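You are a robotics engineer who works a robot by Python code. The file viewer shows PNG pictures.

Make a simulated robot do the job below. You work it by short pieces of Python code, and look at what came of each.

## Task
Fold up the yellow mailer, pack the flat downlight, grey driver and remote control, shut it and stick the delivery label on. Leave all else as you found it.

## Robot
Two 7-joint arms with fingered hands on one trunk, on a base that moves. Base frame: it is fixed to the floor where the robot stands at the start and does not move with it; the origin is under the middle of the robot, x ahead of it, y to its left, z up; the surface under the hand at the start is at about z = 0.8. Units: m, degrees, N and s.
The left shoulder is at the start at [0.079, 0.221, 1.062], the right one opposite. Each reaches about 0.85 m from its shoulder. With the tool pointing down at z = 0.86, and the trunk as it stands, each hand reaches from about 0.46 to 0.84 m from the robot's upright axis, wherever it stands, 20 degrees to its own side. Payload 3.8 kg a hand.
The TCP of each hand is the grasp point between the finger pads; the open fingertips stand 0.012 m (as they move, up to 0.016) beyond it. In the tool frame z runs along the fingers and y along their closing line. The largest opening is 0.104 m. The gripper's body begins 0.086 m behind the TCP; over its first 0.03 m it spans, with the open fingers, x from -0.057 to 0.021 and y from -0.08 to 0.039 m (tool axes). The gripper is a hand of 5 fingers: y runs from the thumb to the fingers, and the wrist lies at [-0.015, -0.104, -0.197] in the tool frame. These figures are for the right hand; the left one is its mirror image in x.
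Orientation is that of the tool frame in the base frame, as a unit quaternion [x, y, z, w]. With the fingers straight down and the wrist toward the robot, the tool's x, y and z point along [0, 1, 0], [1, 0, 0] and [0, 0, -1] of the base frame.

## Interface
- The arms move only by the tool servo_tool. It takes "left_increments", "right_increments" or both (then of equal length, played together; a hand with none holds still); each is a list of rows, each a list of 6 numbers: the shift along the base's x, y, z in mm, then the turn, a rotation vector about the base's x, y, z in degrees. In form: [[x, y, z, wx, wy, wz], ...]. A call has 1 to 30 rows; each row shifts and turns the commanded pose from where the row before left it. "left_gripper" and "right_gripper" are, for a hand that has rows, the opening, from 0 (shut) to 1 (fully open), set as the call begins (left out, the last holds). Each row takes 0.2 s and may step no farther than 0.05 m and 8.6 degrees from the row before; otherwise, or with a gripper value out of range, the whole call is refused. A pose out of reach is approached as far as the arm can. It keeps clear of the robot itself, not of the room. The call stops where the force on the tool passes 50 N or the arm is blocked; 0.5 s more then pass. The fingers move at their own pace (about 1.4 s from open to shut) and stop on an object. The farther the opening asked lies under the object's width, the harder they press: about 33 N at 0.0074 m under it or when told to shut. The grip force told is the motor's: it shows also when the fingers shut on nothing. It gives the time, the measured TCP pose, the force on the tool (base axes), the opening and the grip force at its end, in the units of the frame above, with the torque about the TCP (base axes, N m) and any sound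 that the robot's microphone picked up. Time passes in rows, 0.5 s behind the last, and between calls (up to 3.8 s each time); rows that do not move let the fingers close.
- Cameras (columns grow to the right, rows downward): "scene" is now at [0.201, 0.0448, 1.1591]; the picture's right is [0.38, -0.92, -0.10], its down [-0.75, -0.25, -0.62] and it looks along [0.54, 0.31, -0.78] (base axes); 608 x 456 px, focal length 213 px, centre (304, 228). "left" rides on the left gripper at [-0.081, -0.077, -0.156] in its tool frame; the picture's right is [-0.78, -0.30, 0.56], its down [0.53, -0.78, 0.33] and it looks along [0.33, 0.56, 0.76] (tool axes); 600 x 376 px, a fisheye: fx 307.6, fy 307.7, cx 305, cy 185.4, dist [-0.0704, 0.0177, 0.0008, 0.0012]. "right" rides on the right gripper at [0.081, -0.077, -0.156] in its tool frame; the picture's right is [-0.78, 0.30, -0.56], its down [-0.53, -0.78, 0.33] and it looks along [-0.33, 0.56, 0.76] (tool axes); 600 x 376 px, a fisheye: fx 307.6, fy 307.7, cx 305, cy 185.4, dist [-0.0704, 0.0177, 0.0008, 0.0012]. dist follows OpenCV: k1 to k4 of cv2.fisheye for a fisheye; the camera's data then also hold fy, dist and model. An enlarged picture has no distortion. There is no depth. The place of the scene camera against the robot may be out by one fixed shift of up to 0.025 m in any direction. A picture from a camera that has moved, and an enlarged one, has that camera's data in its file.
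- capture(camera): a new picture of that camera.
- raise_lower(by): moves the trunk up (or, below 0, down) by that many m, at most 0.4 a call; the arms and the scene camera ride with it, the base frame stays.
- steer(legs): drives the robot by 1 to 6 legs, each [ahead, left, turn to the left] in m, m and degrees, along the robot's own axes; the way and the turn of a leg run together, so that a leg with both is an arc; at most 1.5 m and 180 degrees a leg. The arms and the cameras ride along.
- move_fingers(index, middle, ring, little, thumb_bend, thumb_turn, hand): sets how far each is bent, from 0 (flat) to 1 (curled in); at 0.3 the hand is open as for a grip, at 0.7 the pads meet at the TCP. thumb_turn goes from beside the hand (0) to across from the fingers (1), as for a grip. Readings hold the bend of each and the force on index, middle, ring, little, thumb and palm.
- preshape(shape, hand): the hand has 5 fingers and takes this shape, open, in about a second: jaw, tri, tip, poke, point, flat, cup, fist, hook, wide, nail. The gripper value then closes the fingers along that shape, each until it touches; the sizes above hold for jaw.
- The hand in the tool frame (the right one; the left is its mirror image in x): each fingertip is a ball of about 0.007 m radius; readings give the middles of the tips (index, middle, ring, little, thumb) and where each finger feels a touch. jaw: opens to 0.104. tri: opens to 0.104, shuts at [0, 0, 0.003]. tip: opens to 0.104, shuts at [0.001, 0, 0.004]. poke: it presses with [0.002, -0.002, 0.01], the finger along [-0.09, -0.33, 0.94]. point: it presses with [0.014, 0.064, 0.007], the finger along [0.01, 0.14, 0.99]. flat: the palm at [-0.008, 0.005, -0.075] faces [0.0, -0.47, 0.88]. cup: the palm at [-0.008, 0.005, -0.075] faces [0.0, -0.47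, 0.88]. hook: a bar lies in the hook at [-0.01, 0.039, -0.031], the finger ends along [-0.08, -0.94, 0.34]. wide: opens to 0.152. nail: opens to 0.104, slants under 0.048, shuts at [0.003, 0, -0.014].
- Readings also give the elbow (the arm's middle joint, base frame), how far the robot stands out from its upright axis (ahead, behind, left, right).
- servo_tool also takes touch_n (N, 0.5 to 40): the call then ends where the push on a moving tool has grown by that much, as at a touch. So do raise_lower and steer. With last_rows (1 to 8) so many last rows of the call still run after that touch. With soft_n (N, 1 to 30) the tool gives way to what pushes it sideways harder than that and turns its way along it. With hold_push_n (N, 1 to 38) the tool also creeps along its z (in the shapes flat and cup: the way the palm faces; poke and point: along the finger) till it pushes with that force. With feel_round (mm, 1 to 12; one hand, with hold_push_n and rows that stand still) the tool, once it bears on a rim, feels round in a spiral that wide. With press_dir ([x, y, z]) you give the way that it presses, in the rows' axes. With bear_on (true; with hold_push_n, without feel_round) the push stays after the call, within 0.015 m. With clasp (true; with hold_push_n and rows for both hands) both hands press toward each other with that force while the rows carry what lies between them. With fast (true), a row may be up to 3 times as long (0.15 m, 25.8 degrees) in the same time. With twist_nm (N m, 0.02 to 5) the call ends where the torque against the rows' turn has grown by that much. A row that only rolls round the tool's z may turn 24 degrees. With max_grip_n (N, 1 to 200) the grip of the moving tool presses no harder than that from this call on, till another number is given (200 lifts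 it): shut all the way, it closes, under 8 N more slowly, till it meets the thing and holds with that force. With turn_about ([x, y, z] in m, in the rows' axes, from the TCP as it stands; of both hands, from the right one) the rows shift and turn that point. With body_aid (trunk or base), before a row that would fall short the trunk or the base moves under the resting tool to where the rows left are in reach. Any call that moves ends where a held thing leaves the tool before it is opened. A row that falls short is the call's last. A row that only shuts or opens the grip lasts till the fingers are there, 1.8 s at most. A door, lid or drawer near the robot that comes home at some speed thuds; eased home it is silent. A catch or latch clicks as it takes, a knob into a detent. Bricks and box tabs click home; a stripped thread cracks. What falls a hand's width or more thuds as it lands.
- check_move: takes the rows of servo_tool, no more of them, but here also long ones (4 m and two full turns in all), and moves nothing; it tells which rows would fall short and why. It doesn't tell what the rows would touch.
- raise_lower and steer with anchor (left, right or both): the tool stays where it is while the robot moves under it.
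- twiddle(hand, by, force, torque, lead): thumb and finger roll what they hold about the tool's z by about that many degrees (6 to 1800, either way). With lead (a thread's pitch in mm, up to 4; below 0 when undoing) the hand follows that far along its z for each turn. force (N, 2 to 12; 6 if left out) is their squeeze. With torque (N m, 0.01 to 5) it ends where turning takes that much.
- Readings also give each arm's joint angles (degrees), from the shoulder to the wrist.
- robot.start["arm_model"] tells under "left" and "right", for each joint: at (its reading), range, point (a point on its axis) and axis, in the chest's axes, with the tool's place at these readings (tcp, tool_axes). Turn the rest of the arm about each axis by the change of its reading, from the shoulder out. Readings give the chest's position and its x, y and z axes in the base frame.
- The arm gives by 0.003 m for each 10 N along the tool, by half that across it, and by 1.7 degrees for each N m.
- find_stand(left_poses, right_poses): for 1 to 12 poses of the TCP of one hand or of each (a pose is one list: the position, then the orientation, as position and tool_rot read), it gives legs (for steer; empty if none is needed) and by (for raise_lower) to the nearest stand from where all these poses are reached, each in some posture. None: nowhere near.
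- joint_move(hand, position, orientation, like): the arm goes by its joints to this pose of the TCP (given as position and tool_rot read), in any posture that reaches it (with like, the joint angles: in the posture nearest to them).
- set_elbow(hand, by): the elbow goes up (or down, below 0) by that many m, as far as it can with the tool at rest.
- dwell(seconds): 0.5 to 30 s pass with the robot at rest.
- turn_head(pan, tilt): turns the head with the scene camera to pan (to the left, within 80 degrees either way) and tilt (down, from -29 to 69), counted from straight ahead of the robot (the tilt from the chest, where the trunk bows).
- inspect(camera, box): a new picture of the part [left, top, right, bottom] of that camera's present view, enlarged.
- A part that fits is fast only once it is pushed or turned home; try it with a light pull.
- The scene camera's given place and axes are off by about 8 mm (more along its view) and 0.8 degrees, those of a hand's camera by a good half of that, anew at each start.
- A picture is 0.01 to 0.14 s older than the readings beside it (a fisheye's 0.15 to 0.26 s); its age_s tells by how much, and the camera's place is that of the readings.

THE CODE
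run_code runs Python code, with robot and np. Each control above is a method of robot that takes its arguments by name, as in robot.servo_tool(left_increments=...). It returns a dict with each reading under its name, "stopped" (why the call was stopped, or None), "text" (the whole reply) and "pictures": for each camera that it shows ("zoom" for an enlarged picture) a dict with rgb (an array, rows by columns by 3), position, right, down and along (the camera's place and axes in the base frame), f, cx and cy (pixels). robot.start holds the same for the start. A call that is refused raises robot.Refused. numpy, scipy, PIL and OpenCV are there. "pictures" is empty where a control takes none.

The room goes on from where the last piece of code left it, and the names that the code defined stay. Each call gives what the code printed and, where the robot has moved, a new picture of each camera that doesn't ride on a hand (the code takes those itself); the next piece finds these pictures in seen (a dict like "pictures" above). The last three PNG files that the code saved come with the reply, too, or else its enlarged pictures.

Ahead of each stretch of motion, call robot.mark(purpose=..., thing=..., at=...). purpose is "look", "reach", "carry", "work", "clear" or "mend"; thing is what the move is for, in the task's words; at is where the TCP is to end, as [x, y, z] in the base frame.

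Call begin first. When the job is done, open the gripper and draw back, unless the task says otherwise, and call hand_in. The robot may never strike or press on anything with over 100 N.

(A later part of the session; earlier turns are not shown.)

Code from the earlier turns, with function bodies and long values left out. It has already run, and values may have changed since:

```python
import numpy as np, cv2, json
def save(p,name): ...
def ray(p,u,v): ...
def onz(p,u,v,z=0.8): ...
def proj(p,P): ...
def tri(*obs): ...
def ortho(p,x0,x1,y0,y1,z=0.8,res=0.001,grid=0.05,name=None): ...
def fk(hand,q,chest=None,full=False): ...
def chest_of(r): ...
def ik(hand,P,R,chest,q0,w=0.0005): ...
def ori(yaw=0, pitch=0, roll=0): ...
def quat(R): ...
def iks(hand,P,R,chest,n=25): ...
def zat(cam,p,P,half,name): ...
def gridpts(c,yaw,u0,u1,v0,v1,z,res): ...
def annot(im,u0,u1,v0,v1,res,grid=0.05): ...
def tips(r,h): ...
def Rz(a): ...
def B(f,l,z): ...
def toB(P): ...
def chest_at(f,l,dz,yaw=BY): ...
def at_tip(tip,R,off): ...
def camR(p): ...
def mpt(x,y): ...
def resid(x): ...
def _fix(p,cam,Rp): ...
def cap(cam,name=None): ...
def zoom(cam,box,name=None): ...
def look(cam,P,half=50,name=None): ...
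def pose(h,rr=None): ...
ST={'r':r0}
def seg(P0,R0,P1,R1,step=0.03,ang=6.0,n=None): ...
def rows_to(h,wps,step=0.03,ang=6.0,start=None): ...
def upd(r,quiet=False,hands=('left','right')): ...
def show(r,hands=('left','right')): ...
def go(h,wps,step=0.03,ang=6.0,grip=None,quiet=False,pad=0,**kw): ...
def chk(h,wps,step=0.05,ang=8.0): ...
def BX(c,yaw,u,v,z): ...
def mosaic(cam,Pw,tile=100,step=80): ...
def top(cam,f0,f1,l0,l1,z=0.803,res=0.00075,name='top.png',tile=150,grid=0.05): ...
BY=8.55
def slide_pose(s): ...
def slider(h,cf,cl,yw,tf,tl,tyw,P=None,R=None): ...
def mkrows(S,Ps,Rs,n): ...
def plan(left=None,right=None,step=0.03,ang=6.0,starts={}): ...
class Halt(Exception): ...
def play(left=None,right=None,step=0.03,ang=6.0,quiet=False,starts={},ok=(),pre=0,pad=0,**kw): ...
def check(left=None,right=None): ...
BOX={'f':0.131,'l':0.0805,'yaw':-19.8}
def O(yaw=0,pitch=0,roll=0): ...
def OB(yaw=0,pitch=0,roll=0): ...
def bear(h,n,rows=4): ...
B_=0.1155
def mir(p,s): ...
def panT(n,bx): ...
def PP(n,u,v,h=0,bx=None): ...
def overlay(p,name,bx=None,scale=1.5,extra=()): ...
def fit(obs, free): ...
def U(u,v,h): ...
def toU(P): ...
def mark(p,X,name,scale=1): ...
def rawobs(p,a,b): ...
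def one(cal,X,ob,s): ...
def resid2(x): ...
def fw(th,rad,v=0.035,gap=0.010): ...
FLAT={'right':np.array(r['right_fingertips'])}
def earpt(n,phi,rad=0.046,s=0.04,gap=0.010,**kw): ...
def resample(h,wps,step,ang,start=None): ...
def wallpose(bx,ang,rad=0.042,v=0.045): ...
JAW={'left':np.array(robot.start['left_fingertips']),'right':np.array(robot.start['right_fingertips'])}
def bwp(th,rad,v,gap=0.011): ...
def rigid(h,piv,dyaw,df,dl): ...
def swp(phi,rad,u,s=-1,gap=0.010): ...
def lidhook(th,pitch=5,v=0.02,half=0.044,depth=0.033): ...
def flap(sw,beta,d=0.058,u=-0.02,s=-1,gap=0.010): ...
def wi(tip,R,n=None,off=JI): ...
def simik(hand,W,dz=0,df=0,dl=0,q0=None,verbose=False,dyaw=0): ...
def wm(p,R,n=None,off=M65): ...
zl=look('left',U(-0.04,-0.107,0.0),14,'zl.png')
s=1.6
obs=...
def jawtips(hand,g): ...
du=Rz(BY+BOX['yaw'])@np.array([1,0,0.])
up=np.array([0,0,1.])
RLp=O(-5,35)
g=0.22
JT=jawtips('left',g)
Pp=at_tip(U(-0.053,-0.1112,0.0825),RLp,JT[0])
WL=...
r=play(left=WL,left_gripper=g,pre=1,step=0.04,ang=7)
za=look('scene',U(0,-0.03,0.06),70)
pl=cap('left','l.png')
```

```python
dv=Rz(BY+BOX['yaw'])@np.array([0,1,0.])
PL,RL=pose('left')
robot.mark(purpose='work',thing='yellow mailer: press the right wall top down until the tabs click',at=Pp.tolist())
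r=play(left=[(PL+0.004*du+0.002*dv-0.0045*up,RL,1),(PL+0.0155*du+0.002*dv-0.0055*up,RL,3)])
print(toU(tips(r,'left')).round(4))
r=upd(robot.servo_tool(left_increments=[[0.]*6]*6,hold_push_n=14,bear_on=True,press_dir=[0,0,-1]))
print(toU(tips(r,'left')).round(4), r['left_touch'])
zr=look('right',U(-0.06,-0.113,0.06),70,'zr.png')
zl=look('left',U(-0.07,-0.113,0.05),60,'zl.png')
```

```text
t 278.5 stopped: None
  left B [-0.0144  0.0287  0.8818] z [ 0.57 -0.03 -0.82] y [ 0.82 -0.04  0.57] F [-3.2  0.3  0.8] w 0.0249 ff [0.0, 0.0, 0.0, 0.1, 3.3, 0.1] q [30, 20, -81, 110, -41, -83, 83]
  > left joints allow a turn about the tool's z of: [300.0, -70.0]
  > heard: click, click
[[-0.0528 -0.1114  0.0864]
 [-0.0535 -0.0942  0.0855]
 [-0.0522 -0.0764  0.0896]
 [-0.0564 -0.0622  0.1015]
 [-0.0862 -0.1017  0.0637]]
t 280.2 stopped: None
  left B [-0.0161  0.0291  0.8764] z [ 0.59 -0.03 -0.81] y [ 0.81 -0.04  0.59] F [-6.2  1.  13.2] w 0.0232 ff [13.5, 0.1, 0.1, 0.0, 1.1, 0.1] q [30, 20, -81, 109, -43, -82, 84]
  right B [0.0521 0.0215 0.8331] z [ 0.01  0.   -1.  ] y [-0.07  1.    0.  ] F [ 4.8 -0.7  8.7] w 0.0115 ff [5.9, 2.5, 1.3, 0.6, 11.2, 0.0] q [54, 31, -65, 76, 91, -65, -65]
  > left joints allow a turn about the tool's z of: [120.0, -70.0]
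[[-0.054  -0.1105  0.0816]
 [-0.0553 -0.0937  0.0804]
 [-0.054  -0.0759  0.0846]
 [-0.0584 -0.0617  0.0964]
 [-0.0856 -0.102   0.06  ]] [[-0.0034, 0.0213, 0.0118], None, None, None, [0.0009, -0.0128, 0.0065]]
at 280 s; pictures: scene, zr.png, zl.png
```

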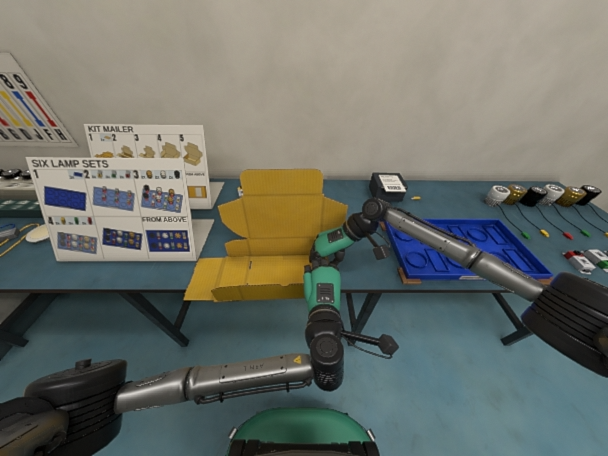

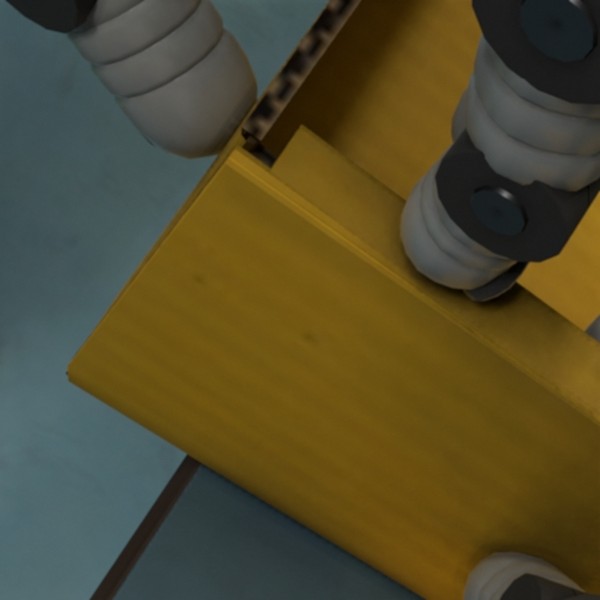

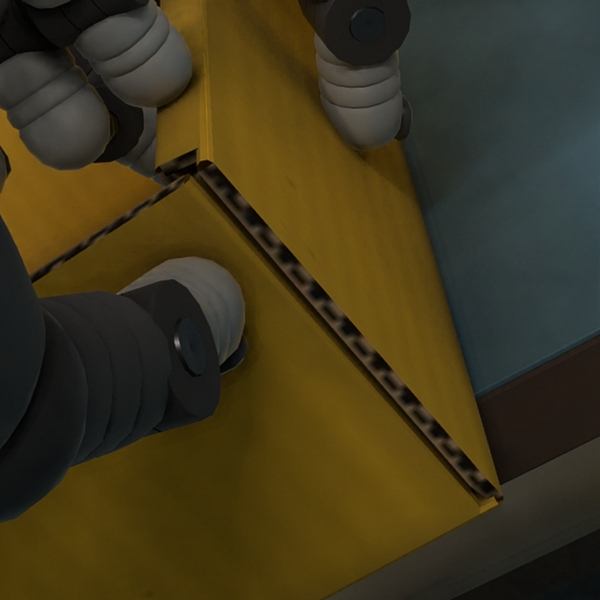

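```python
BOX.update(fw=88,bw=85,lid=0)
PL,RL=pose('left'); PR,RR=pose('right')
piv=U(0,0,0)
tgt=dict(f=0.047,l=0.035,yaw=8.5)
PR2,RR2=rigid('right',piv,tgt['yaw']-BOX['yaw'],tgt['f']-BOX['f'],tgt['l']-BOX['l'])
PR2=PR2+0.0025*up
old=dict(BOX); BOX.update(tgt)
WLa=[(PL+0.06*up-0.02*du,RL,3),(B(-0.05,0.14,0.97),O(-8,20,-5),4),(U(0.0,0.205,0.125),O(-10,3,-12),5)]
WRa=[(PR+0.0025*up,RR,3),(PR2,RR2,9)]
check(left=WLa,right=WRa)
simik('left',[pose('left')]+WLa+[(U(0,0.165,0.04),O(0,0,-15)),(U(0,0.09,0.04),O(0,0,-5))],verbose=True);
robot.mark(purpose='carry',thing='yellow mailer: slide it right for room at its left side',at=PR2.tolist())
r=play(left=WLa,right=WRa,max_grip_n=25,right_gripper=0.0,left_gripper=1.0,ok=())
r=upd(robot.preshape(shape='wide',hand='left'),hands=('left',))
print(r['left_fingertips'], r['left_bend'])
za=look('scene',U(0,0.05,0.06),90); overlay(za,'os.png',BOX,1.6)
pl=cap('left'); overlay(pl,'ol.png',BOX,1.6)
```

```text
every row is in reach
[[ 29  20 -81 109 -43 -82  85   0   0]
 [ 30  20 -80 119 -41 -89  76   0   0]
 [ 27  40 -62 142 -13 -92  72   0   0]
 [ 28  59 -43 128  31 -64  63   0   0]
 [ 23  46 -49 117  15 -65  74   0   0]
 [ 33  27 -58 107   7 -82  71   0   0]]
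t 283.8 stopped: None
  left B [0.0204 0.2378 0.9206] z [ 0.03 -0.21 -0.98] y [ 1.   -0.02  0.04] F [ 0.5  0.6 -0.3] w 0.0968 ff [0.0, 0.0, 0.0, 0.0, 0.0, 0.0] q [26, 58, -42, 127, 31, -65, 61]
  right B [ 0.0561 -0.0793  0.8328] z [ 0.  0. -1.] y [-0.18  0.98  0.  ] F [0.8 1.5 5.6] w 0.0094 ff [14.1, 6.2, 1.6, 0.3, 20.2, 0.0] q [53, 38, -60, 72, 97, -74, -82]
  > left joints allow a turn about the tool's z of: [220.0, -60.0]
  > right joints allow a turn about the tool's z of: [180.0, -100.0]
t 284.8 stopped: None
  left B [0.0206 0.2377 0.9209] z [ 0.03 -0.2  -0.98] y [ 1.   -0.02  0.04] F [-0.3  0.1  0.2] w 0.1509 ff [0.1, 0.0, 0.0, 0.1, 0.1, 0.1] q [26, 58, -42, 127, 31, -65, 61]
[[-0.005, 0.0815, -0.0138], [0.011, 0.0815, -0.012], [0.028, 0.0787, -0.0141], [0.0455, 0.0768, -0.0368], [0.0, -0.083, -0.0153]] [0.15, 0.17, 0.16, 0.0, 0.0, 1.0]
at 285 s; pictures: scene, os.png, ol.png
```

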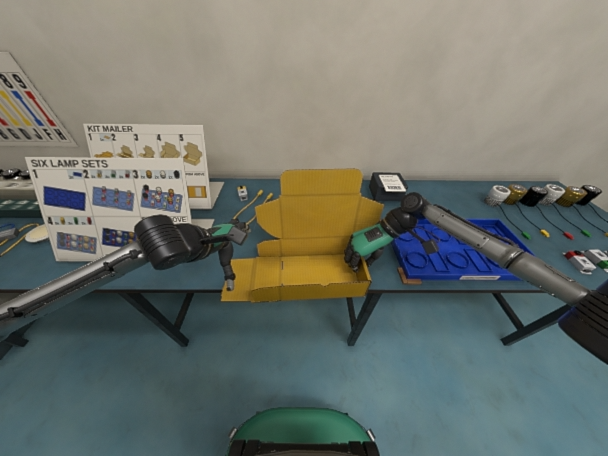

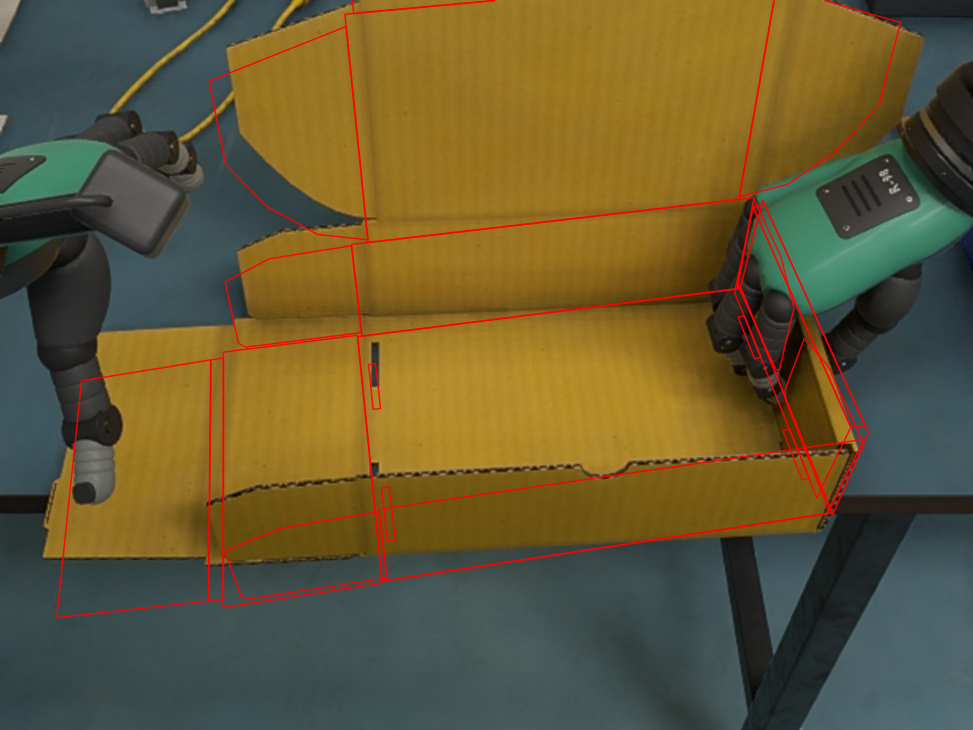

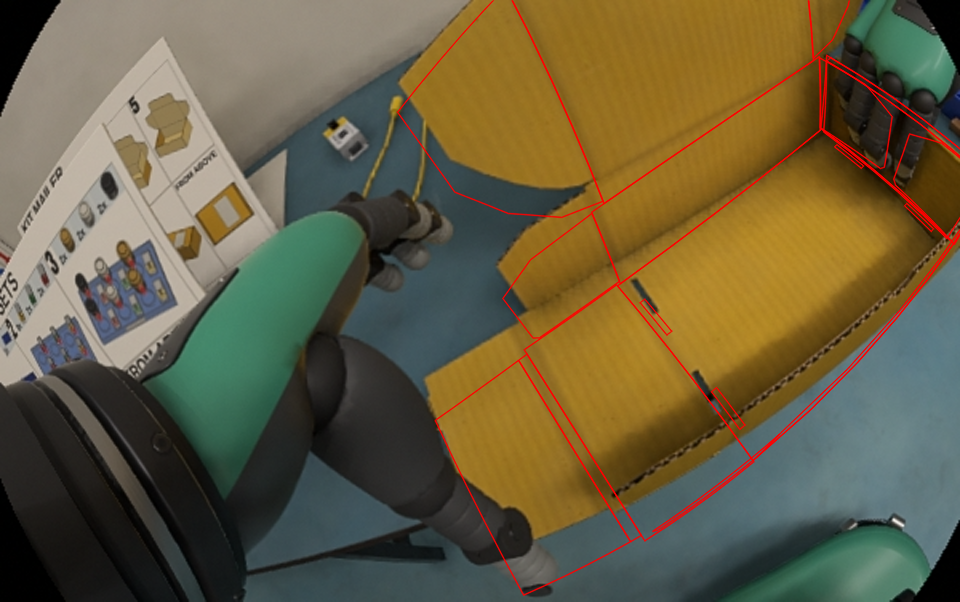

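```python
s=1.6
obs=[(za,'base',0.039,0.109,375/s,365/s),(za,'base',-0.024,0.109,375/s,463/s),(za,'iwL',-0.068,0.27,44/s,557/s),(za,'iwL',0.068,0.27,98/s,332/s),(za,'fw',-0.149,0.011,581/s,466/s),(za,'fw',-0.149,-0.011,628/s,465/s),(za,'beL',0.131,0.1825,238/s,250/s),(za,'feL',-0.131,0.1825,208/s,505/s),(za,'dfL',0.263,0.17,227/s,47/s),(za,'dfR',0.263,-0.17,924/s,37/s),(za,'swR',-0.0755,-0.1155,821/s,531/s),
(pl,'base',0.039,0.109,644/s,295/s),(pl,'iwL',0.068,0.27,426/s,377/s),(pl,'dfL',0.263,0.17,399/s,88/s),(pl,'beL',0.131,0.1825,497/s,266/s),(pl,'feL',-0.131,0.1825,613/s,495/s)]
fit(obs,['f','l','yaw','fw','bw','lid','dfR'])
r=ST['r']; print(toU(tips(r,'left')).round(3)); print(toU(pose('right')[0]).round(3))
overlay(za,'os.png',BOX,1.6)
```

```text
{'f': 0.0504, 'l': 0.0368, 'yaw': 2.5, 'fw': 88.9, 'bw': 86.2, 'lid': -2.0, 'dfR': 6.2} res mm [1.7 1.  1.8 0.6 0.5 0.6 0.1 1.2 1.4 0.2 1.  1.5 1.3 2.6 0.2 2.2]
[[ 0.06   0.195  0.135]
 [ 0.061  0.21   0.13 ]
 [ 0.059  0.227  0.129]
 [ 0.058  0.249  0.147]
 [-0.104  0.21   0.13 ]]
[-0.    -0.116  0.031]
at 285 s; pictures: os.png
```

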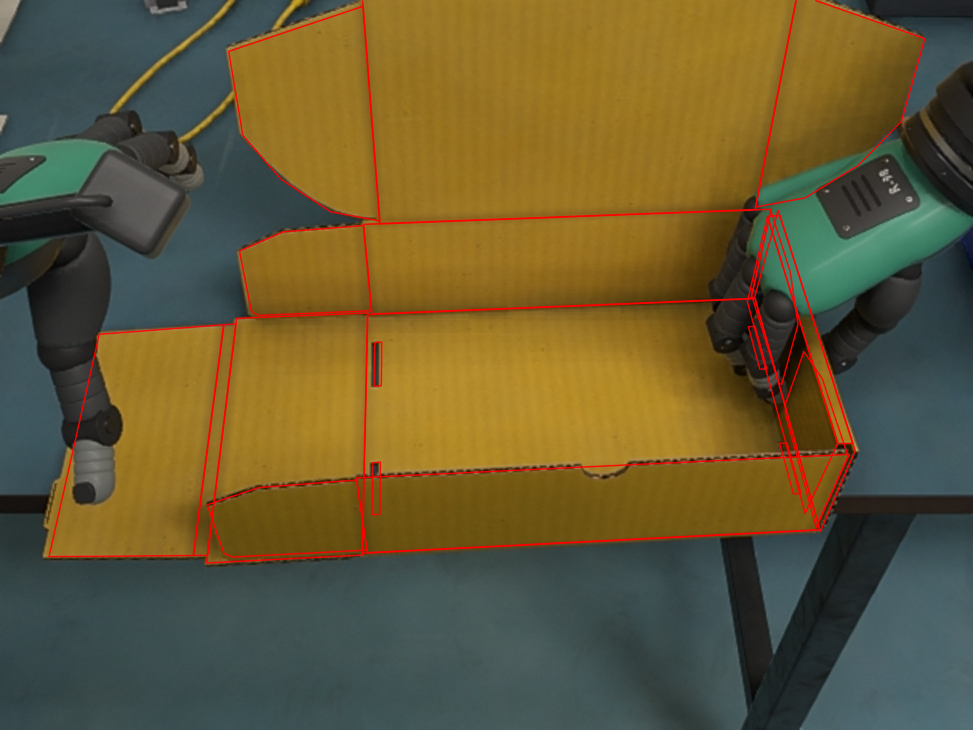

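```python
PR,RR=pose('right')
robot.mark(purpose='carry',thing='yellow mailer: turn it so the left flap overhangs the bench edge',at=(PR-0.004*du).tolist())
r=play(right=[(PR+0.0022*up,RR,1),(PR+0.0022*up-0.004*du,Rz(2)@RR,3)],pad=1)
za=look('scene',U(0,0.05,0.06),90); overlay(za,'os.png',BOX,1.6)
pl=cap('left'); overlay(pl,'ol.png',BOX,1.6)
```

```text
t 286.8 stopped: None
  right B [ 0.0538 -0.0782  0.8343] z [-0.  0. -1.] y [-0.2   0.98  0.  ] F [ 1.4 -0.   0.6] w 0.0087 ff [15.4, 5.2, 1.2, 0.2, 22.2, 0.0] q [53, 38, -60, 72, 98, -75, -83]
  > right joints allow a turn about the tool's z of: [180.0, -100.0]
at 287 s; pictures: scene, os.png, ol.png
```

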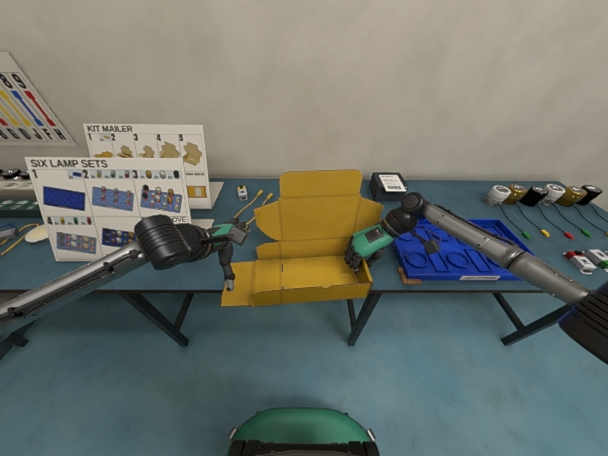

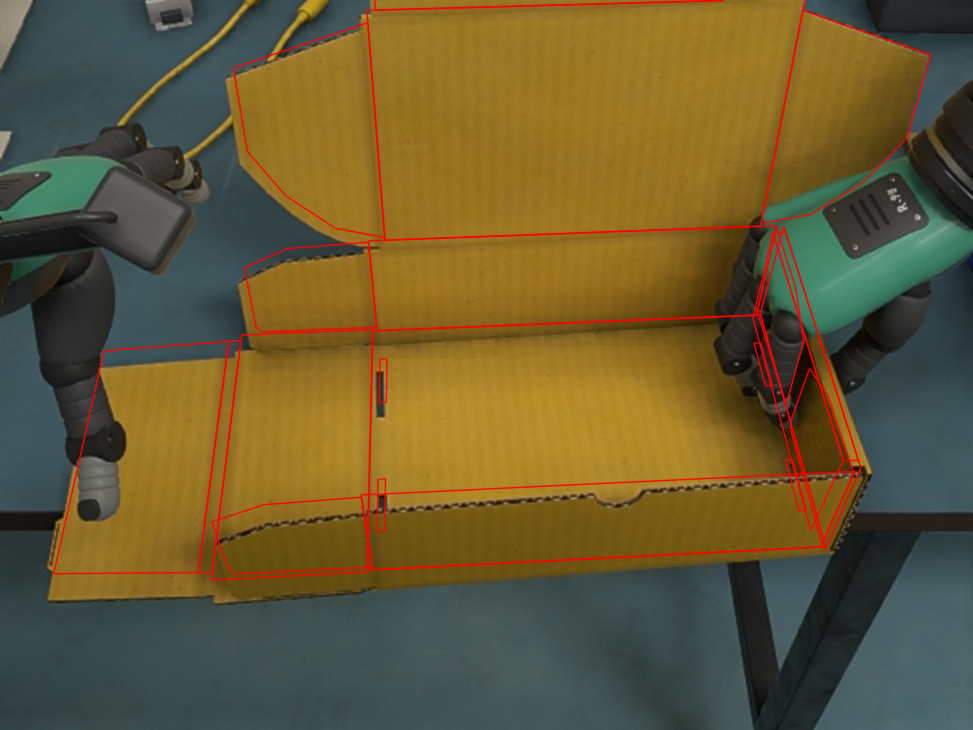

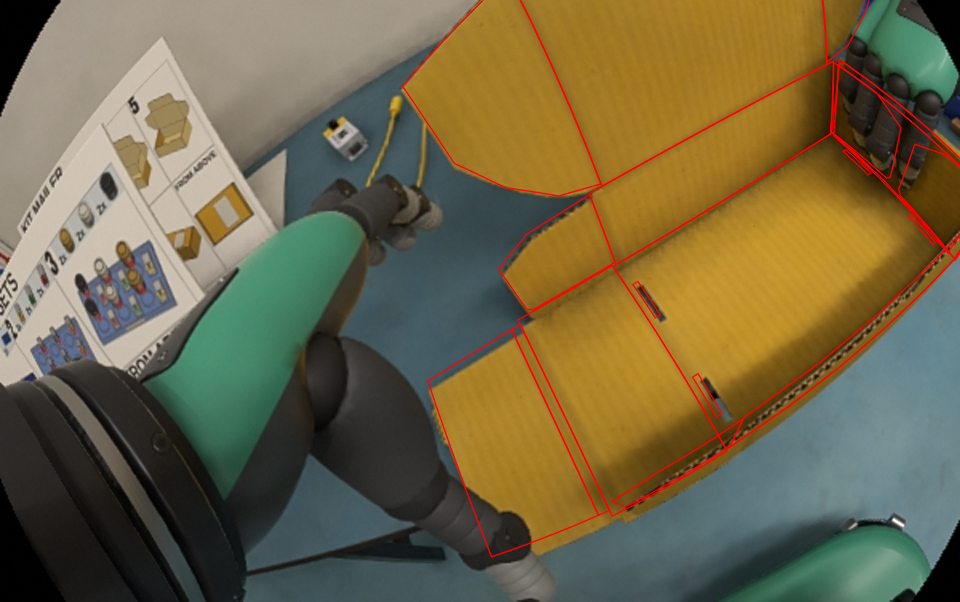

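```python
obs=[(za,'base',0.039,0.109,381/s,394/s),(za,'base',-0.024,0.109,382/s,494/s),(za,'iwL',-0.068,0.27,49/s,601/s),(za,'iwL',0.068,0.27,102/s,368/s),(za,'fw',-0.149,0.011,595/s,496/s),(za,'fw',-0.149,-0.011,643/s,493/s),(za,'beL',0.131,0.1825,240/s,284/s),(za,'feL',-0.131,0.1825,217/s,544/s),(za,'dfL',0.263,0.17,227/s,78/s),(za,'dfR',0.263,-0.17,932/s,56/s),(za,'swR',-0.0755,-0.1155,831/s,553/s)]
fit(obs,['f','l','yaw','fw','bw','lid','dfR'])
robot.mark(purpose='reach',thing='yellow mailer: both left ears',at=U(-0.01,0.165,0.035).tolist())
r=upd(robot.servo_tool(right_increments=[[0.]*6]*4,hold_push_n=18,bear_on=True),hands=('right',))
WI=np.array([-0.005,0.0815,-0.0138]); WT=np.array([0,-0.083,-0.0153])
def wl(p,R,n=None,off=WI): return wi(U(*p),R,n,off)
W=[wl((0.094,0.178,0.085),O(-12,-3,-15),3),wl((0.094,0.167,0.046),O(-12,-2,-15),3),wl((0.071,0.165,0.046),O(-10,-2,-15),2),wl((0.069,0.163,0.046),O(0,-1,-15),3)]
for w in W: print('thumb',toU(w[0]+w[1]@WT).round(3))
r=play(left=W); show(r,('right',))
za=look('scene',U(0,0.05,0.06),90); overlay(za,'os.png',BOX,1.6)
pl=cap('left'); overlay(pl,'ol.png',BOX,1.6)
```

```text
{'f': 0.0438, 'l': 0.0351, 'yaw': 4.0, 'fw': 89.0, 'bw': 87.4, 'lid': -5.2, 'dfR': 8.8} res mm [0.9 1.  2.  2.3 0.5 0.3 0.1 0.9 0.7 1.3 1.1]
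t 288.0 stopped: None
  right B [ 0.0544 -0.0793  0.8327] z [ 0.    0.01 -1.  ] y [-0.2   0.98  0.01] F [-1.9 -1.8 18.4] w 0.0097 ff [15.7, 5.2, 1.9, 0.1, 24.4, 0.0] q [53, 38, -60, 71, 98, -75, -84]
  > right joints allow a turn about the tool's z of: [180.0, -100.0]
thumb [-0.065  0.219  0.093]
thumb [-0.065  0.208  0.052]
thumb [-0.09   0.2    0.052]
thumb [-0.095  0.169  0.049]
t 290.7 stopped: None
  left B [0.0209 0.2005 0.8361] z [-0.   -0.27 -0.96] y [ 1.    0.06 -0.02] F [-0.8  8.   2.2] w 0.1521 ff [0.6, 0.0, 0.0, 0.0, 7.9, 0.1] q [22, 46, -47, 116, 20, -60, 66]
  > left joints allow a turn about the tool's z of: [50.0, -120.0]
t 290.7 stopped: None
  right B [ 0.0536 -0.0801  0.8319] z [ 0.    0.01 -1.  ] y [-0.21  0.98  0.01] F [ 0.  -5.1 16.5] w 0.0097 ff [12.6, 5.0, 3.1, 1.2, 26.4, 0.0] q [53, 38, -60, 71, 98, -76, -84]
  > left joints allow a turn about the tool's z of: [50.0, -120.0]
at 292 s; pictures: scene, os.png, ol.png
```

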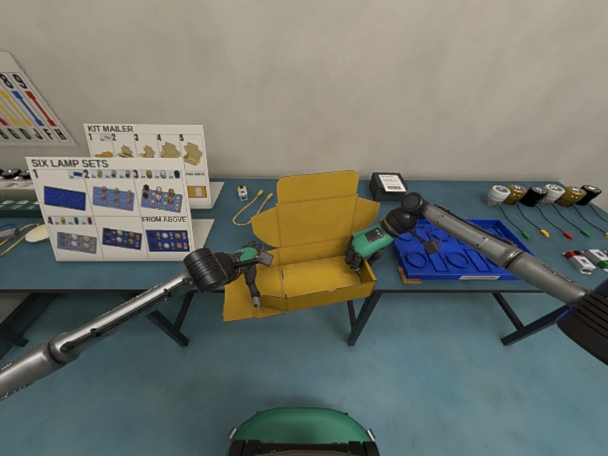

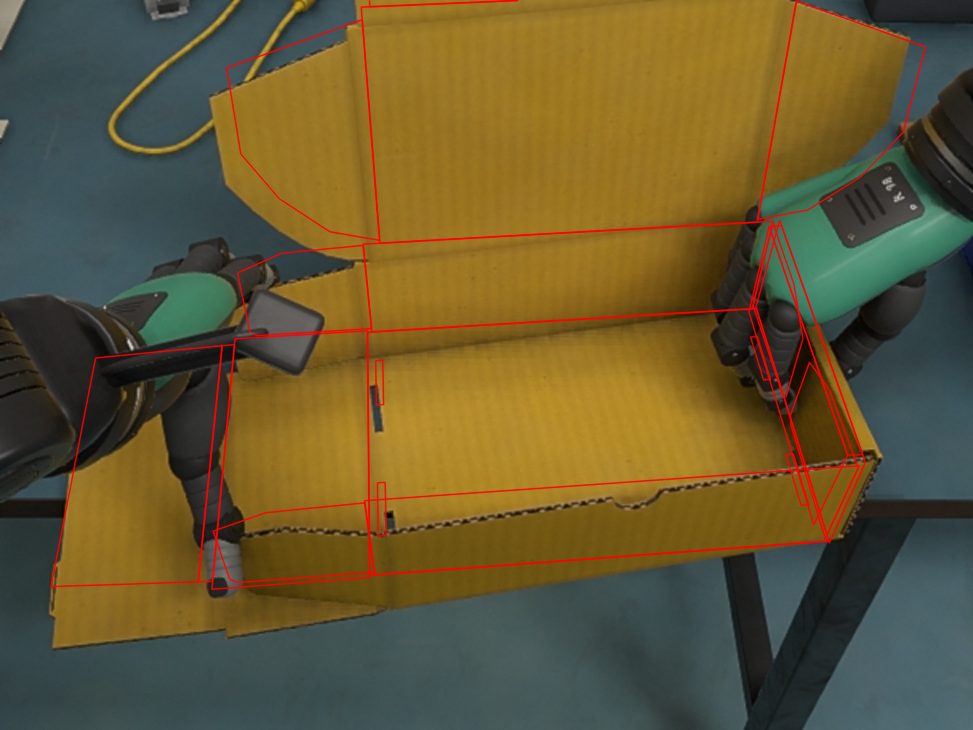

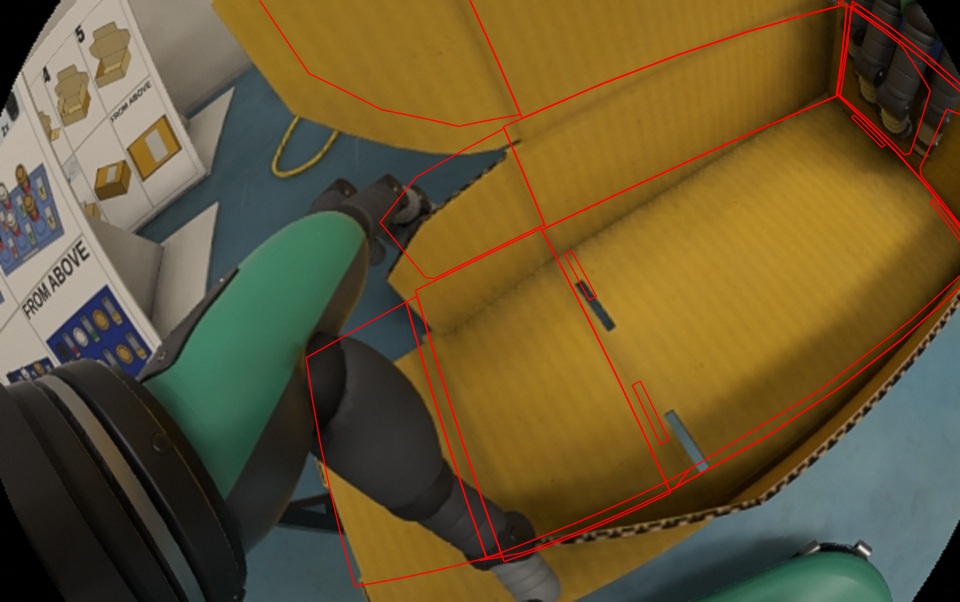

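```python
obs=[(za,'base',0.039,0.109,377/s,408/s),(za,'base',-0.024,0.109,390/s,512/s),(za,'iwL',-0.068,0.27,54/s,648/s),(za,'fw',-0.149,0.011,613/s,499/s),(za,'fw',-0.149,-0.011,662/s,492/s),(za,'dfL',0.263,0.17,210/s,98/s),(za,'dfR',0.263,-0.17,910/s,38/s),(za,'swR',-0.0755,-0.1155,843/s,538/s),(za,'feL',-0.1445,0.157,283/s,531/s),
(pl,'base',0.039,0.109,596/s,306/s),(pl,'base',-0.039,0.109,686/s,440/s),(pl,'beL',0.131,0.1825,389/s,280/s)]
fit(obs,['f','l','yaw','fw','bw','lid','dfR','feL','beL'])
r=ST['r']; PL,RL=pose('left')
print(toU(tips(r,'left')).round(4)); print([None if t is None else toU(PL+RL@np.array(t)).round(4) for t in r['left_touch']], r['left_touch'])
print(toU(PP('feL',-0.131,0.1825)).round(4))
zl=look('left',PP('feL',-0.131,0.1825),45,'zl.png'); zs=look('scene',PP('feL',-0.131,0.1825),20,'zs.png')
```

```text
{'f': 0.0345, 'l': 0.0319, 'yaw': 8.8, 'fw': 90.1, 'bw': 87.3, 'lid': -6.0, 'dfR': 9.2, 'feL': 13.7, 'beL': 8.5} res mm [1.  0.6 1.7 0.2 0.8 0.4 0.4 0.7 1.3 1.5 2.9 0.2]
[[ 0.0936  0.1596  0.0461]
 [ 0.0971  0.1744  0.0412]
 [ 0.0993  0.1919  0.0409]
 [ 0.0959  0.2154  0.0555]
 [-0.0688  0.1874  0.0485]]
[array([0.0806, 0.161 , 0.0665]), None, None, None, array([-0.0562,  0.1815,  0.0552])] [[-0.0102, 0.068, -0.0333], None, None, None, [0.0003, -0.0699, -0.0219]]
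[-0.0579  0.1805  0.0565]
at 292 s; pictures: zl.png, zs.png
```

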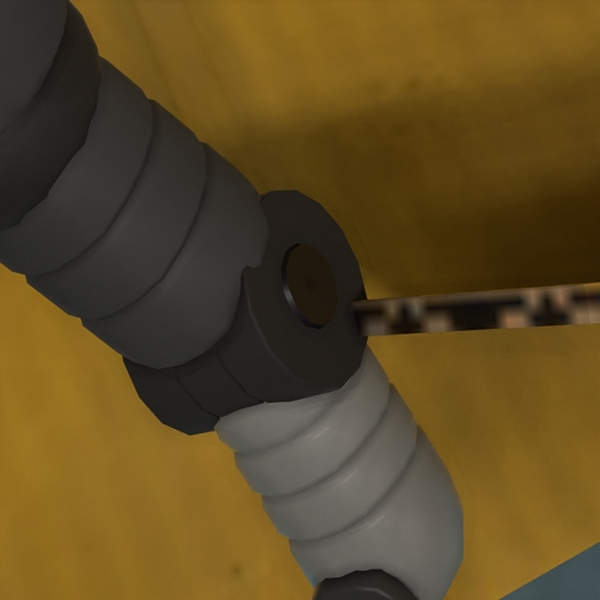

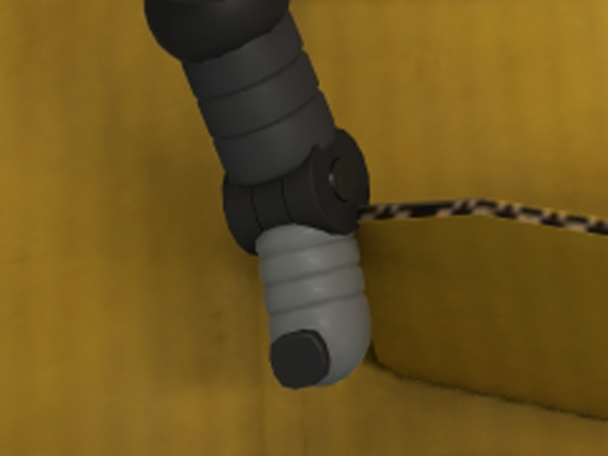

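```python
du=Rz(BY+BOX['yaw'])@np.array([1,0,0.]); dv=Rz(BY+BOX['yaw'])@np.array([0,1,0.])
PL,RL=pose('left'); print(toU(PL).round(4))
robot.mark(purpose='work',thing='yellow mailer: fold both left ears in',at=U(0,0.088,0.045).tolist())
r=play(left=[(PL+0.009*up-0.002*dv,Rz(1.5)@RL,2),(PL+0.008*up-0.008*dv-0.003*du,Rz(7)@RL,3)],left_gripper=0.72,max_grip_n=15,ok=('held thing',)); show(r,('right',))
PL,RL=pose('left'); print(toU(tips(r,'left')).round(4)); print([None if t is None else toU(PL+RL@np.array(t)).round(4) for t in r['left_touch']],r['left_fingertips'])
r=upd(robot.dwell(seconds=0.5),True)
za=look('scene',U(0,0.05,0.06),90); overlay(za,'os.png',BOX,1.6)
pl=cap('left'); overlay(pl,'ol.png',BOX,1.6)
```

```text
[0.0124 0.1687 0.0329]
t 293.8 stopped: None
  left B [0.0199 0.1907 0.8416] z [ 0.03 -0.26 -0.96] y [ 0.98  0.18 -0.02] F [ 1.7  0.5 -0.5] w 0.0827 ff [1.6, 0.1, 0.0, 0.0, 0.9, 0.0] q [21, 42, -46, 117, 14, -68, 73]
  > left joints allow a turn about the tool's z of: [50.0, -70.0]
t 293.8 stopped: None
  right B [ 0.0536 -0.0806  0.8318] z [ 0.01  0.   -1.  ] y [-0.21  0.98  0.  ] F [-1.6 -4.9 18.7] w 0.0096 ff [11.8, 4.7, 3.6, 2.3, 26.9, 0.0] q [53, 38, -60, 71, 97, -76, -84]
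  > left joints allow a turn about the tool's z of: [50.0, -70.0]
[[ 0.0552  0.1532  0.0354]
 [ 0.0514  0.1705  0.0312]
 [ 0.049   0.1868  0.0301]
 [ 0.0474  0.2037  0.0372]
 [-0.0439  0.1567  0.0359]]
[array([0.0496, 0.1504, 0.0359]), None, None, None, array([-0.0327,  0.1557,  0.0566])] [[-0.0065, 0.0451, 0.0041], [0.0114, 0.0419, 0.0035], [0.0275, 0.04, 0.0003], [0.042, 0.0388, -0.011], [0.0001, -0.0538, 0.0036]]
at 294 s; pictures: scene, os.png, ol.png
```

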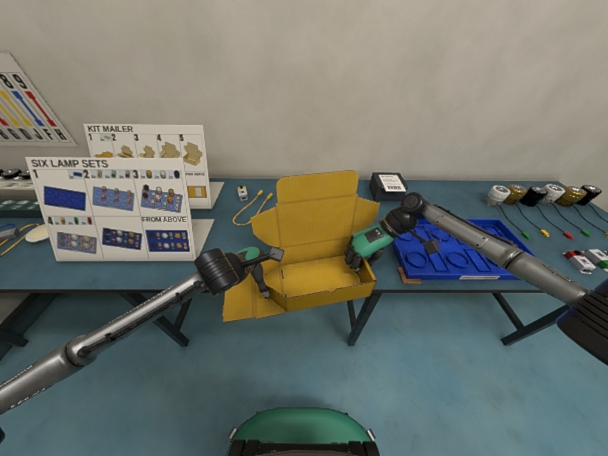

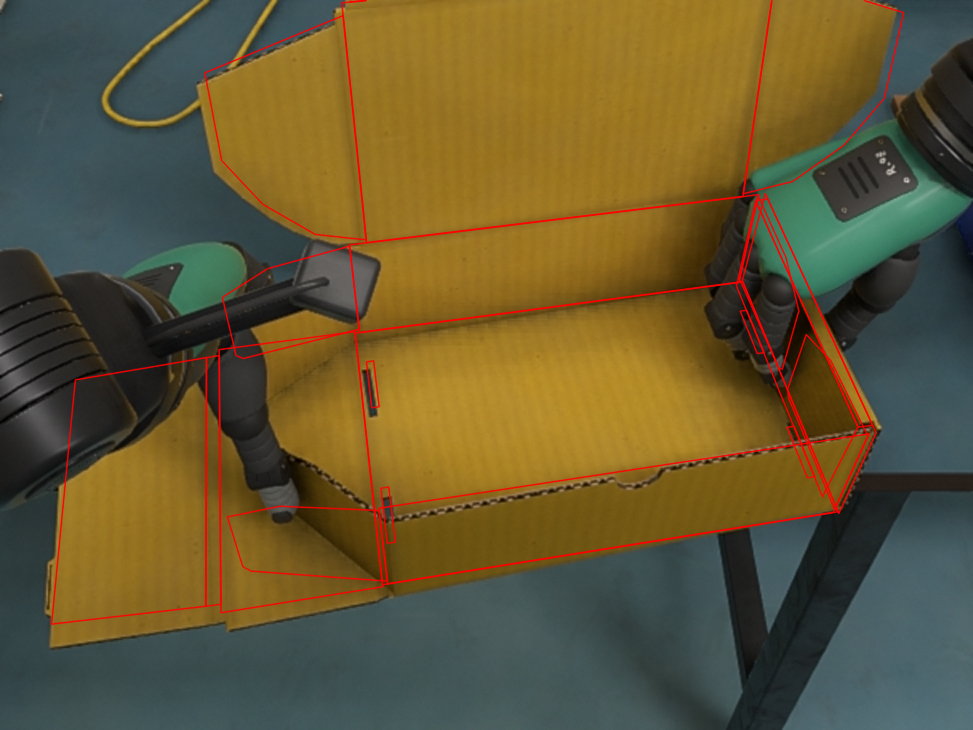

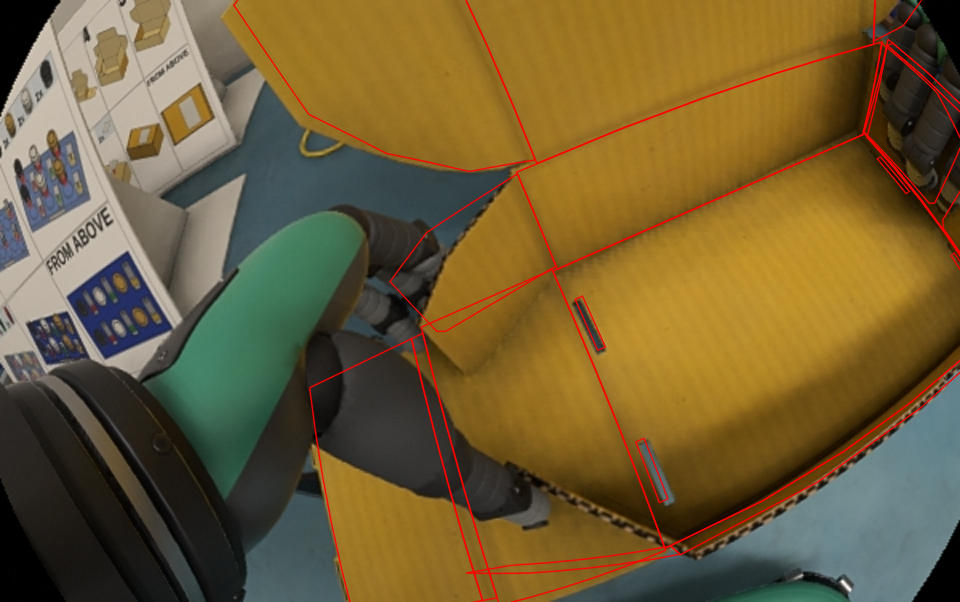

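```python
obs=[(za,'base',0.039,0.109,369/s,393/s),(za,'base',-0.024,0.109,386/s,497/s),(za,'iwL',-0.068,0.27,50/s,648/s),(za,'fw',-0.149,0.011,611/s,481/s),(za,'fw',-0.149,-0.011,662/s,471/s),(za,'dfL',0.263,0.17,197/s,86/s),(za,'dfR',0.263,-0.17,897/s,9/s),(za,'fw',-0.149,0.113,385/s,519/s),
(pl,'base',0.039,0.109,589/s,326/s),(pl,'base',-0.039,0.109,656/s,472/s),(pl,'beL',0.131,0.1825,419/s,327/s)]
fit(obs,['f','l','yaw','fw','bw','lid','dfR','beL'])
du=Rz(BY+BOX['yaw'])@np.array([1,0,0.]); dv=Rz(BY+BOX['yaw'])@np.array([0,1,0.])
r=ST['r']; print(toU(tips(r,'left')).round(4), toU(pose('left')[0]).round(4))
RLe=O(2,0,-15)
W=[(U(0.003,0.143,0.045),RLe,2),(U(0.003,0.120,0.046),RLe,2),(U(0.003,0.098,0.046),RLe,3)]
r=play(left=W,left_gripper=0.62,ok=('held thing',),pad=2); show(r,('right',))
PL,RL=pose('left'); print(toU(tips(r,'left')).round(4)); print([None if t is None else toU(PL+RL@np.array(t)).round(4) for t in r['left_touch']])
b=dict(BOX); b.update(feL=122,beL=122)
pr=cap('right'); overlay(pr,'or.png',b,1.6)
pl=cap('left'); overlay(pl,'ol.png',b,1.6)
```

```text
{'f': 0.0336, 'l': 0.0319, 'yaw': 10.7, 'fw': 88.3, 'bw': 82.9, 'lid': 3.2, 'dfR': 8.0, 'beL': 34.5} res mm [1.6 1.3 2.3 1.1 0.8 0.2 0.8 1.  2.  2.3 0.1]
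[[ 0.0609  0.151   0.0355]
 [ 0.0557  0.1682  0.0327]
 [ 0.0536  0.184   0.0308]
 [ 0.0525  0.2004  0.0372]
 [-0.0378  0.1589  0.0361]] [0.0158 0.1585 0.0385]
t 296.7 stopped: None
  left B [0.0197 0.1305 0.8483] z [ 0.06 -0.24 -0.97] y [0.97 0.22 0.01] F [0.6 2.7 0. ] w 0.0962 ff [1.4, 0.0, 0.1, 0.0, 1.5, 0.1] q [24, 31, -52, 115, 5, -77, 77]
  > left joints allow a turn about the tool's z of: [70.0, -60.0]
t 296.7 stopped: None
  right B [ 0.0536 -0.0805  0.8317] z [ 0.01  0.   -1.  ] y [-0.21  0.98  0.  ] F [-0.6 -4.1 18. ] w 0.0096 ff [12.1, 4.8, 3.2, 2.2, 26.4, 0.0] q [53, 38, -60, 71, 97, -76, -84]
  > left joints allow a turn about the tool's z of: [70.0, -60.0]
[[ 0.0554  0.0945  0.0436]
 [ 0.05    0.1114  0.0398]
 [ 0.0476  0.127   0.0384]
 [ 0.044   0.1444  0.0464]
 [-0.053   0.0942  0.0443]]
[array([0.0608, 0.0892, 0.0391]), None, None, None, array([-0.0609,  0.0891,  0.0407])]
at 297 s; pictures: scene, or.png, ol.png
```

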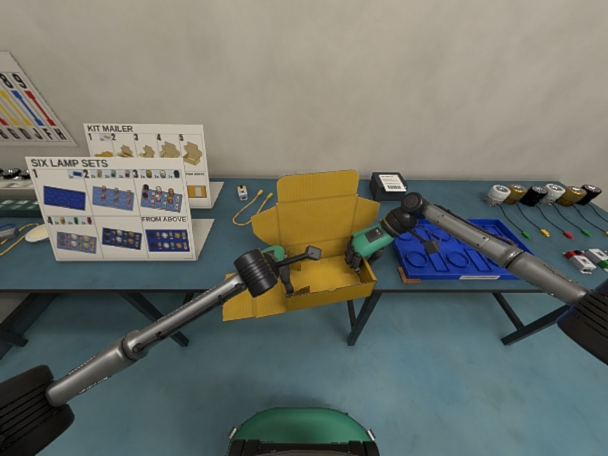

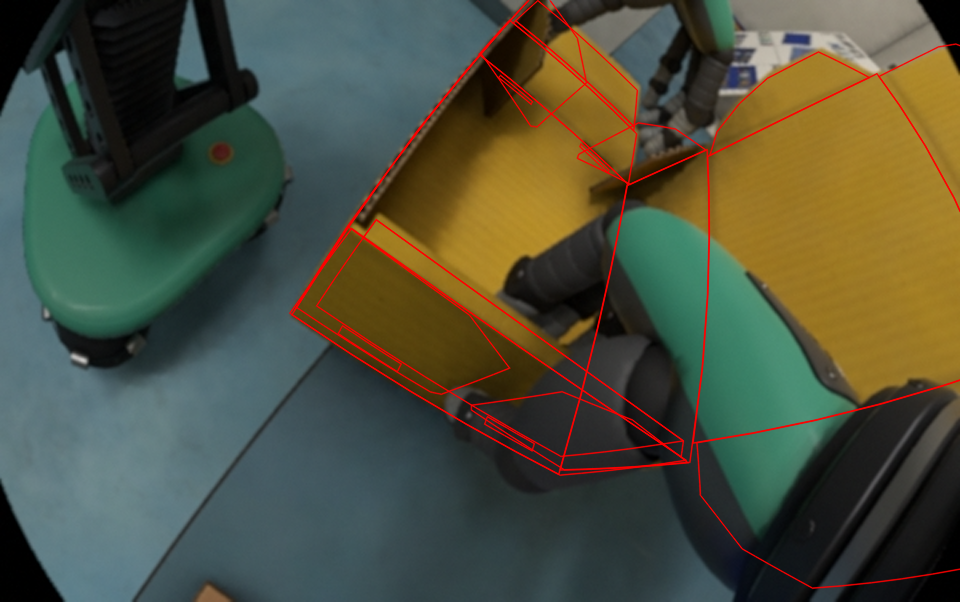

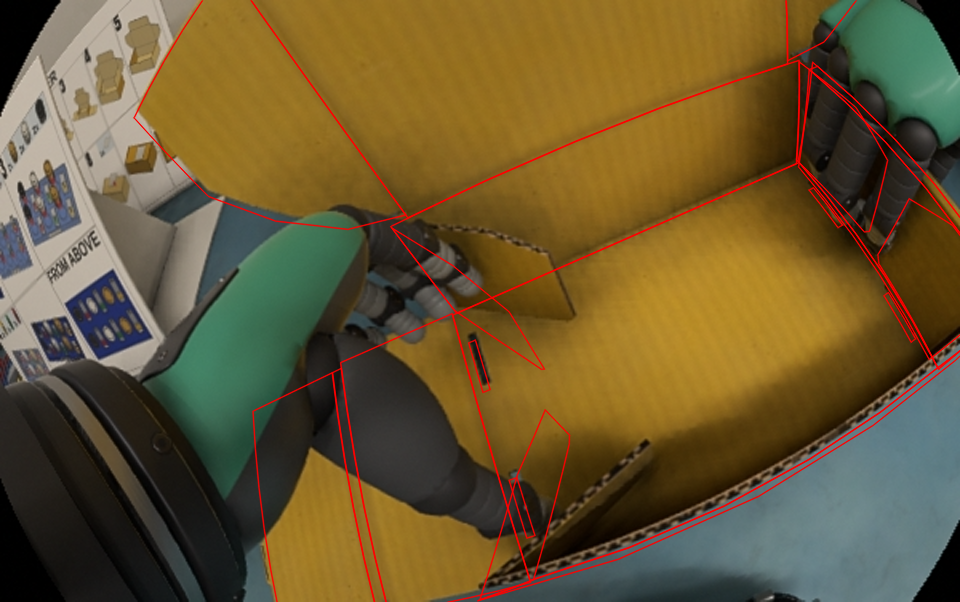

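```python
FI=FLAT['left'][0]; JM=JAW['right'][1]; JTh=JAW['right'][4]
RLf=O(-10,15); 
def lf(p,n=None,R=RLf): return wi(U(*p),R,n,FI)
RRh=O(90,17)
def rm(p,R,n=None): return wi(U(*p),R,n,JM)
WL=[(U(0.003,0.160,0.060),RLe,3),(U(-0.02,0.20,0.115),O(0,3,-10),3),(U(-0.14,0.235,0.08),O(-7,12,-3),4),lf((-0.105,0.215,-0.026),5)]
PR,RR=pose('right')
WR=[(PR+0.004*up,RR,2),(U(-0.008,-0.105,0.112),O(90,0),4),(U(-0.008,0.0,0.112),O(90,5),4),rm((0.002,0.155,0.10),O(90,15),5)]
check(left=WL,right=WR)
simik('left',[pose('left')]+WL+[lf((-0.042,0.215,-0.026)),lf((-0.042,0.16,0.09))],verbose=True)
simik('right',[pose('right')]+WR+[rm((0.002,0.120,0.042),RRh)],verbose=True);
print(toU(WL[-1][0]+RLf@FLAT['left'].T[:,4]).round(3))
```

```text
left hand would fall short: row 8, 9, 10 (row 8: joint 4 at its end (1 is at the shoulder); short by 0.012 m and 1.0 degrees; no clear posture reaches the last pose from here; it does with the base -0.071 m ahead and 0.071 to the left; it does with the tool turned by [-2.0, 15.0, 0.0] degrees about the base axes; with body_aid the robot looks for a place from which the rows are in reach)
[[ 24  31 -52 114   5 -77  77   0   0]
 [ 20  43 -46 123  12 -73  76   0   0]
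 [ 20  52 -42 136  15 -81  75   0   0]
 [-19  49 -42 144 -32 -73  73  28   3]
 [-25  48 -51 123 -54 -58  93   0   0]
 [-17  48 -48 120 -43 -55  88   0   0]
 [-12  43 -49 138 -33 -73  69   0   0]]
[[ 53  38 -60  71  97 -76 -84   0   0]
 [ 53  38 -60  72  97 -76 -84   0   0]
 [ 57  43 -58  83  99 -80 -72   0   0]
 [ 56  35 -60  87  97 -73 -63   0   0]
 [ 51  25 -60  83  98 -65 -65   0   0]
 [ 46  26 -59  74 101 -65 -79   0   0]]
[-0.161  0.183 -0.015]
at 297 s; pictures: scene
```

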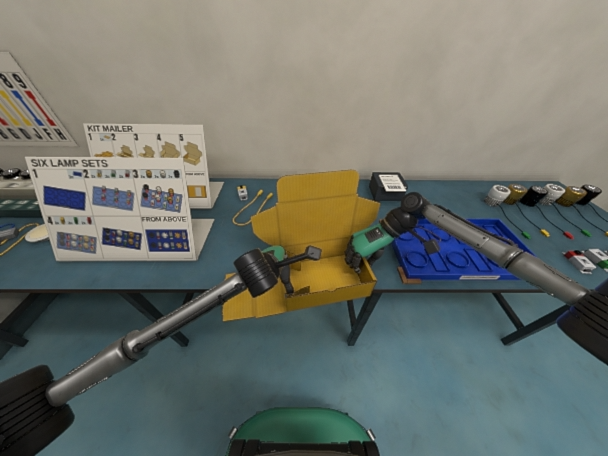

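```python
WM=np.array([0.011,0.0815,-0.012])
def lw(p,R,n=None): return wi(U(*p),R,n,WM)
def flapL(th,rho,u,gap=0.011):
    a=np.radians(th); return (u,B_+rho*np.cos(a)+gap*np.sin(a),rho*np.sin(a)-gap*np.cos(a))
for yw in (-85,-75):
    RLw=O(yw,30)
    WL=[(U(0.003,0.160,0.062),RLe,3),(U(-0.015,0.21,0.115),O(-15,3,-10),3),(U(-0.04,0.31,0.085),O(-55,12,-3),6),lw((-0.040,0.305,0.015),O(yw+5,26),4),lw((-0.038,0.295,-0.028),RLw,2)]
    WL2=[lw((-0.036,0.243,-0.028),RLw),lw(flapL(15,0.125,-0.036),RLw),lw(flapL(40,0.12,-0.03),O(yw,26)),lw(flapL(68,0.115,-0.02),O(yw,20))]
    check(left=WL+WL2)
    simik('left',[pose('left')]+WL+WL2+[(U(0,0.10,0.1),O(-90,15)),(U(0,0.11,0.03),O(-90,0))],verbose=True)
for w in WL+WL2:
    print('mid',toB(w[0]+w[1]@WM).round(3),'little',toB(w[0]+w[1]@np.array([0.0455,0.0768,-0.0368])).round(3),'thumb',toB(w[0]+w[1]@WT).round(3),toU(w[0]+w[1]@WT).round(3),'wrist',toB(w[0]+w[1]@np.array([0.015,-0.104,-0.197])).round(3))
```

```text
every row is in reach
[[  24   31  -52  114    5  -77   77    0    0]
 [  20   43  -46  123   12  -73   76    0    0]
 [  20   62  -40  134   28  -65   63    0    0]
 [  24   95  -58  126   98  -11  -28    0    0]
 [ -17   63  -14   89  140  -53 -113    0    0]
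 [  -2   51  -22   71  134  -66 -119    0    0]
 [  -1   49  -25   76  131  -59 -115    0    0]
 [  -5   56  -22   88  133  -55 -109    0    0]
 [  -5   64  -22  101  130  -47  -96    0    0]
 [   7   67  -29  110  114  -43  -73    0    0]
 [  35   42  -45  103   86  -56  -46    0    0]
 [  39   37  -53   96   72  -61  -39    0    0]]
every row is in reach
[[  24   31  -52  114    5  -77   77    0    0]
 [  20   43  -46  123   12  -73   76    0    0]
 [  20   62  -40  134   28  -65   63    0    0]
 [  24   95  -58  126   98  -11  -28    0    0]
 [  28   83  -83   97   14   37   32    0    0]
 [  29   71  -84   80   10   47   32    0    0]
 [  30   68  -84   85   10   39   32    0    0]
 [  33   75  -83   96    9   35   35    0    0]
 [  41   82  -85  109   -3   25   51    0    0]
 [  63   81  -98  118  -40   16   95    0    0]
 [  86   51 -109  103  -53   25  121    0    0]
 [  93   39 -124   96  -65   23  138    0    0]]
mid [0.083 0.221 0.874] little [0.07  0.259 0.889] thumb [-0.075  0.175  0.88 ] [-0.08   0.161  0.077] wrist [-0.109  0.231  1.052]
mid [0.061 0.243 0.932] little [0.058 0.282 0.95 ] thumb [-0.103  0.244  0.929] [-0.095  0.233  0.126] wrist [-0.13   0.292  1.104]
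mid [0.001 0.284 0.916] little [0.019 0.316 0.938] thumb [-0.124  0.388  0.886] [-0.088  0.379  0.083] wrist [-0.149  0.446  1.058]
mid [-0.062  0.324  0.818] little [-0.04   0.355  0.838] thumb [-0.148  0.447  0.749] [-0.101  0.442 -0.054] wrist [-0.185  0.539  0.903]
mid [-0.059  0.315  0.775] little [-0.035  0.345  0.794] thumb [-0.131  0.44   0.696] [-0.086  0.431 -0.107] wrist [-0.165  0.545  0.843]
mid [-0.047  0.264  0.775] little [-0.023  0.294  0.794] thumb [-0.119  0.389  0.696] [-0.084  0.379 -0.107] wrist [-0.153  0.494  0.843]
mid [-0.046  0.26   0.825] little [-0.022  0.29   0.844] thumb [-0.119  0.385  0.746] [-0.084  0.375 -0.058] wrist [-0.152  0.49   0.892]
mid [-0.036  0.237  0.872] little [-0.011  0.266  0.892] thumb [-0.11   0.367  0.803] [-0.079  0.356 -0.   ] wrist [-0.14   0.462  0.957]
mid [-0.017  0.194  0.906] little [0.008 0.221 0.927] thumb [-0.095  0.33   0.853] [-0.071  0.316  0.049] wrist [-0.117  0.41   1.016]
at 297 s; pictures: scene
```

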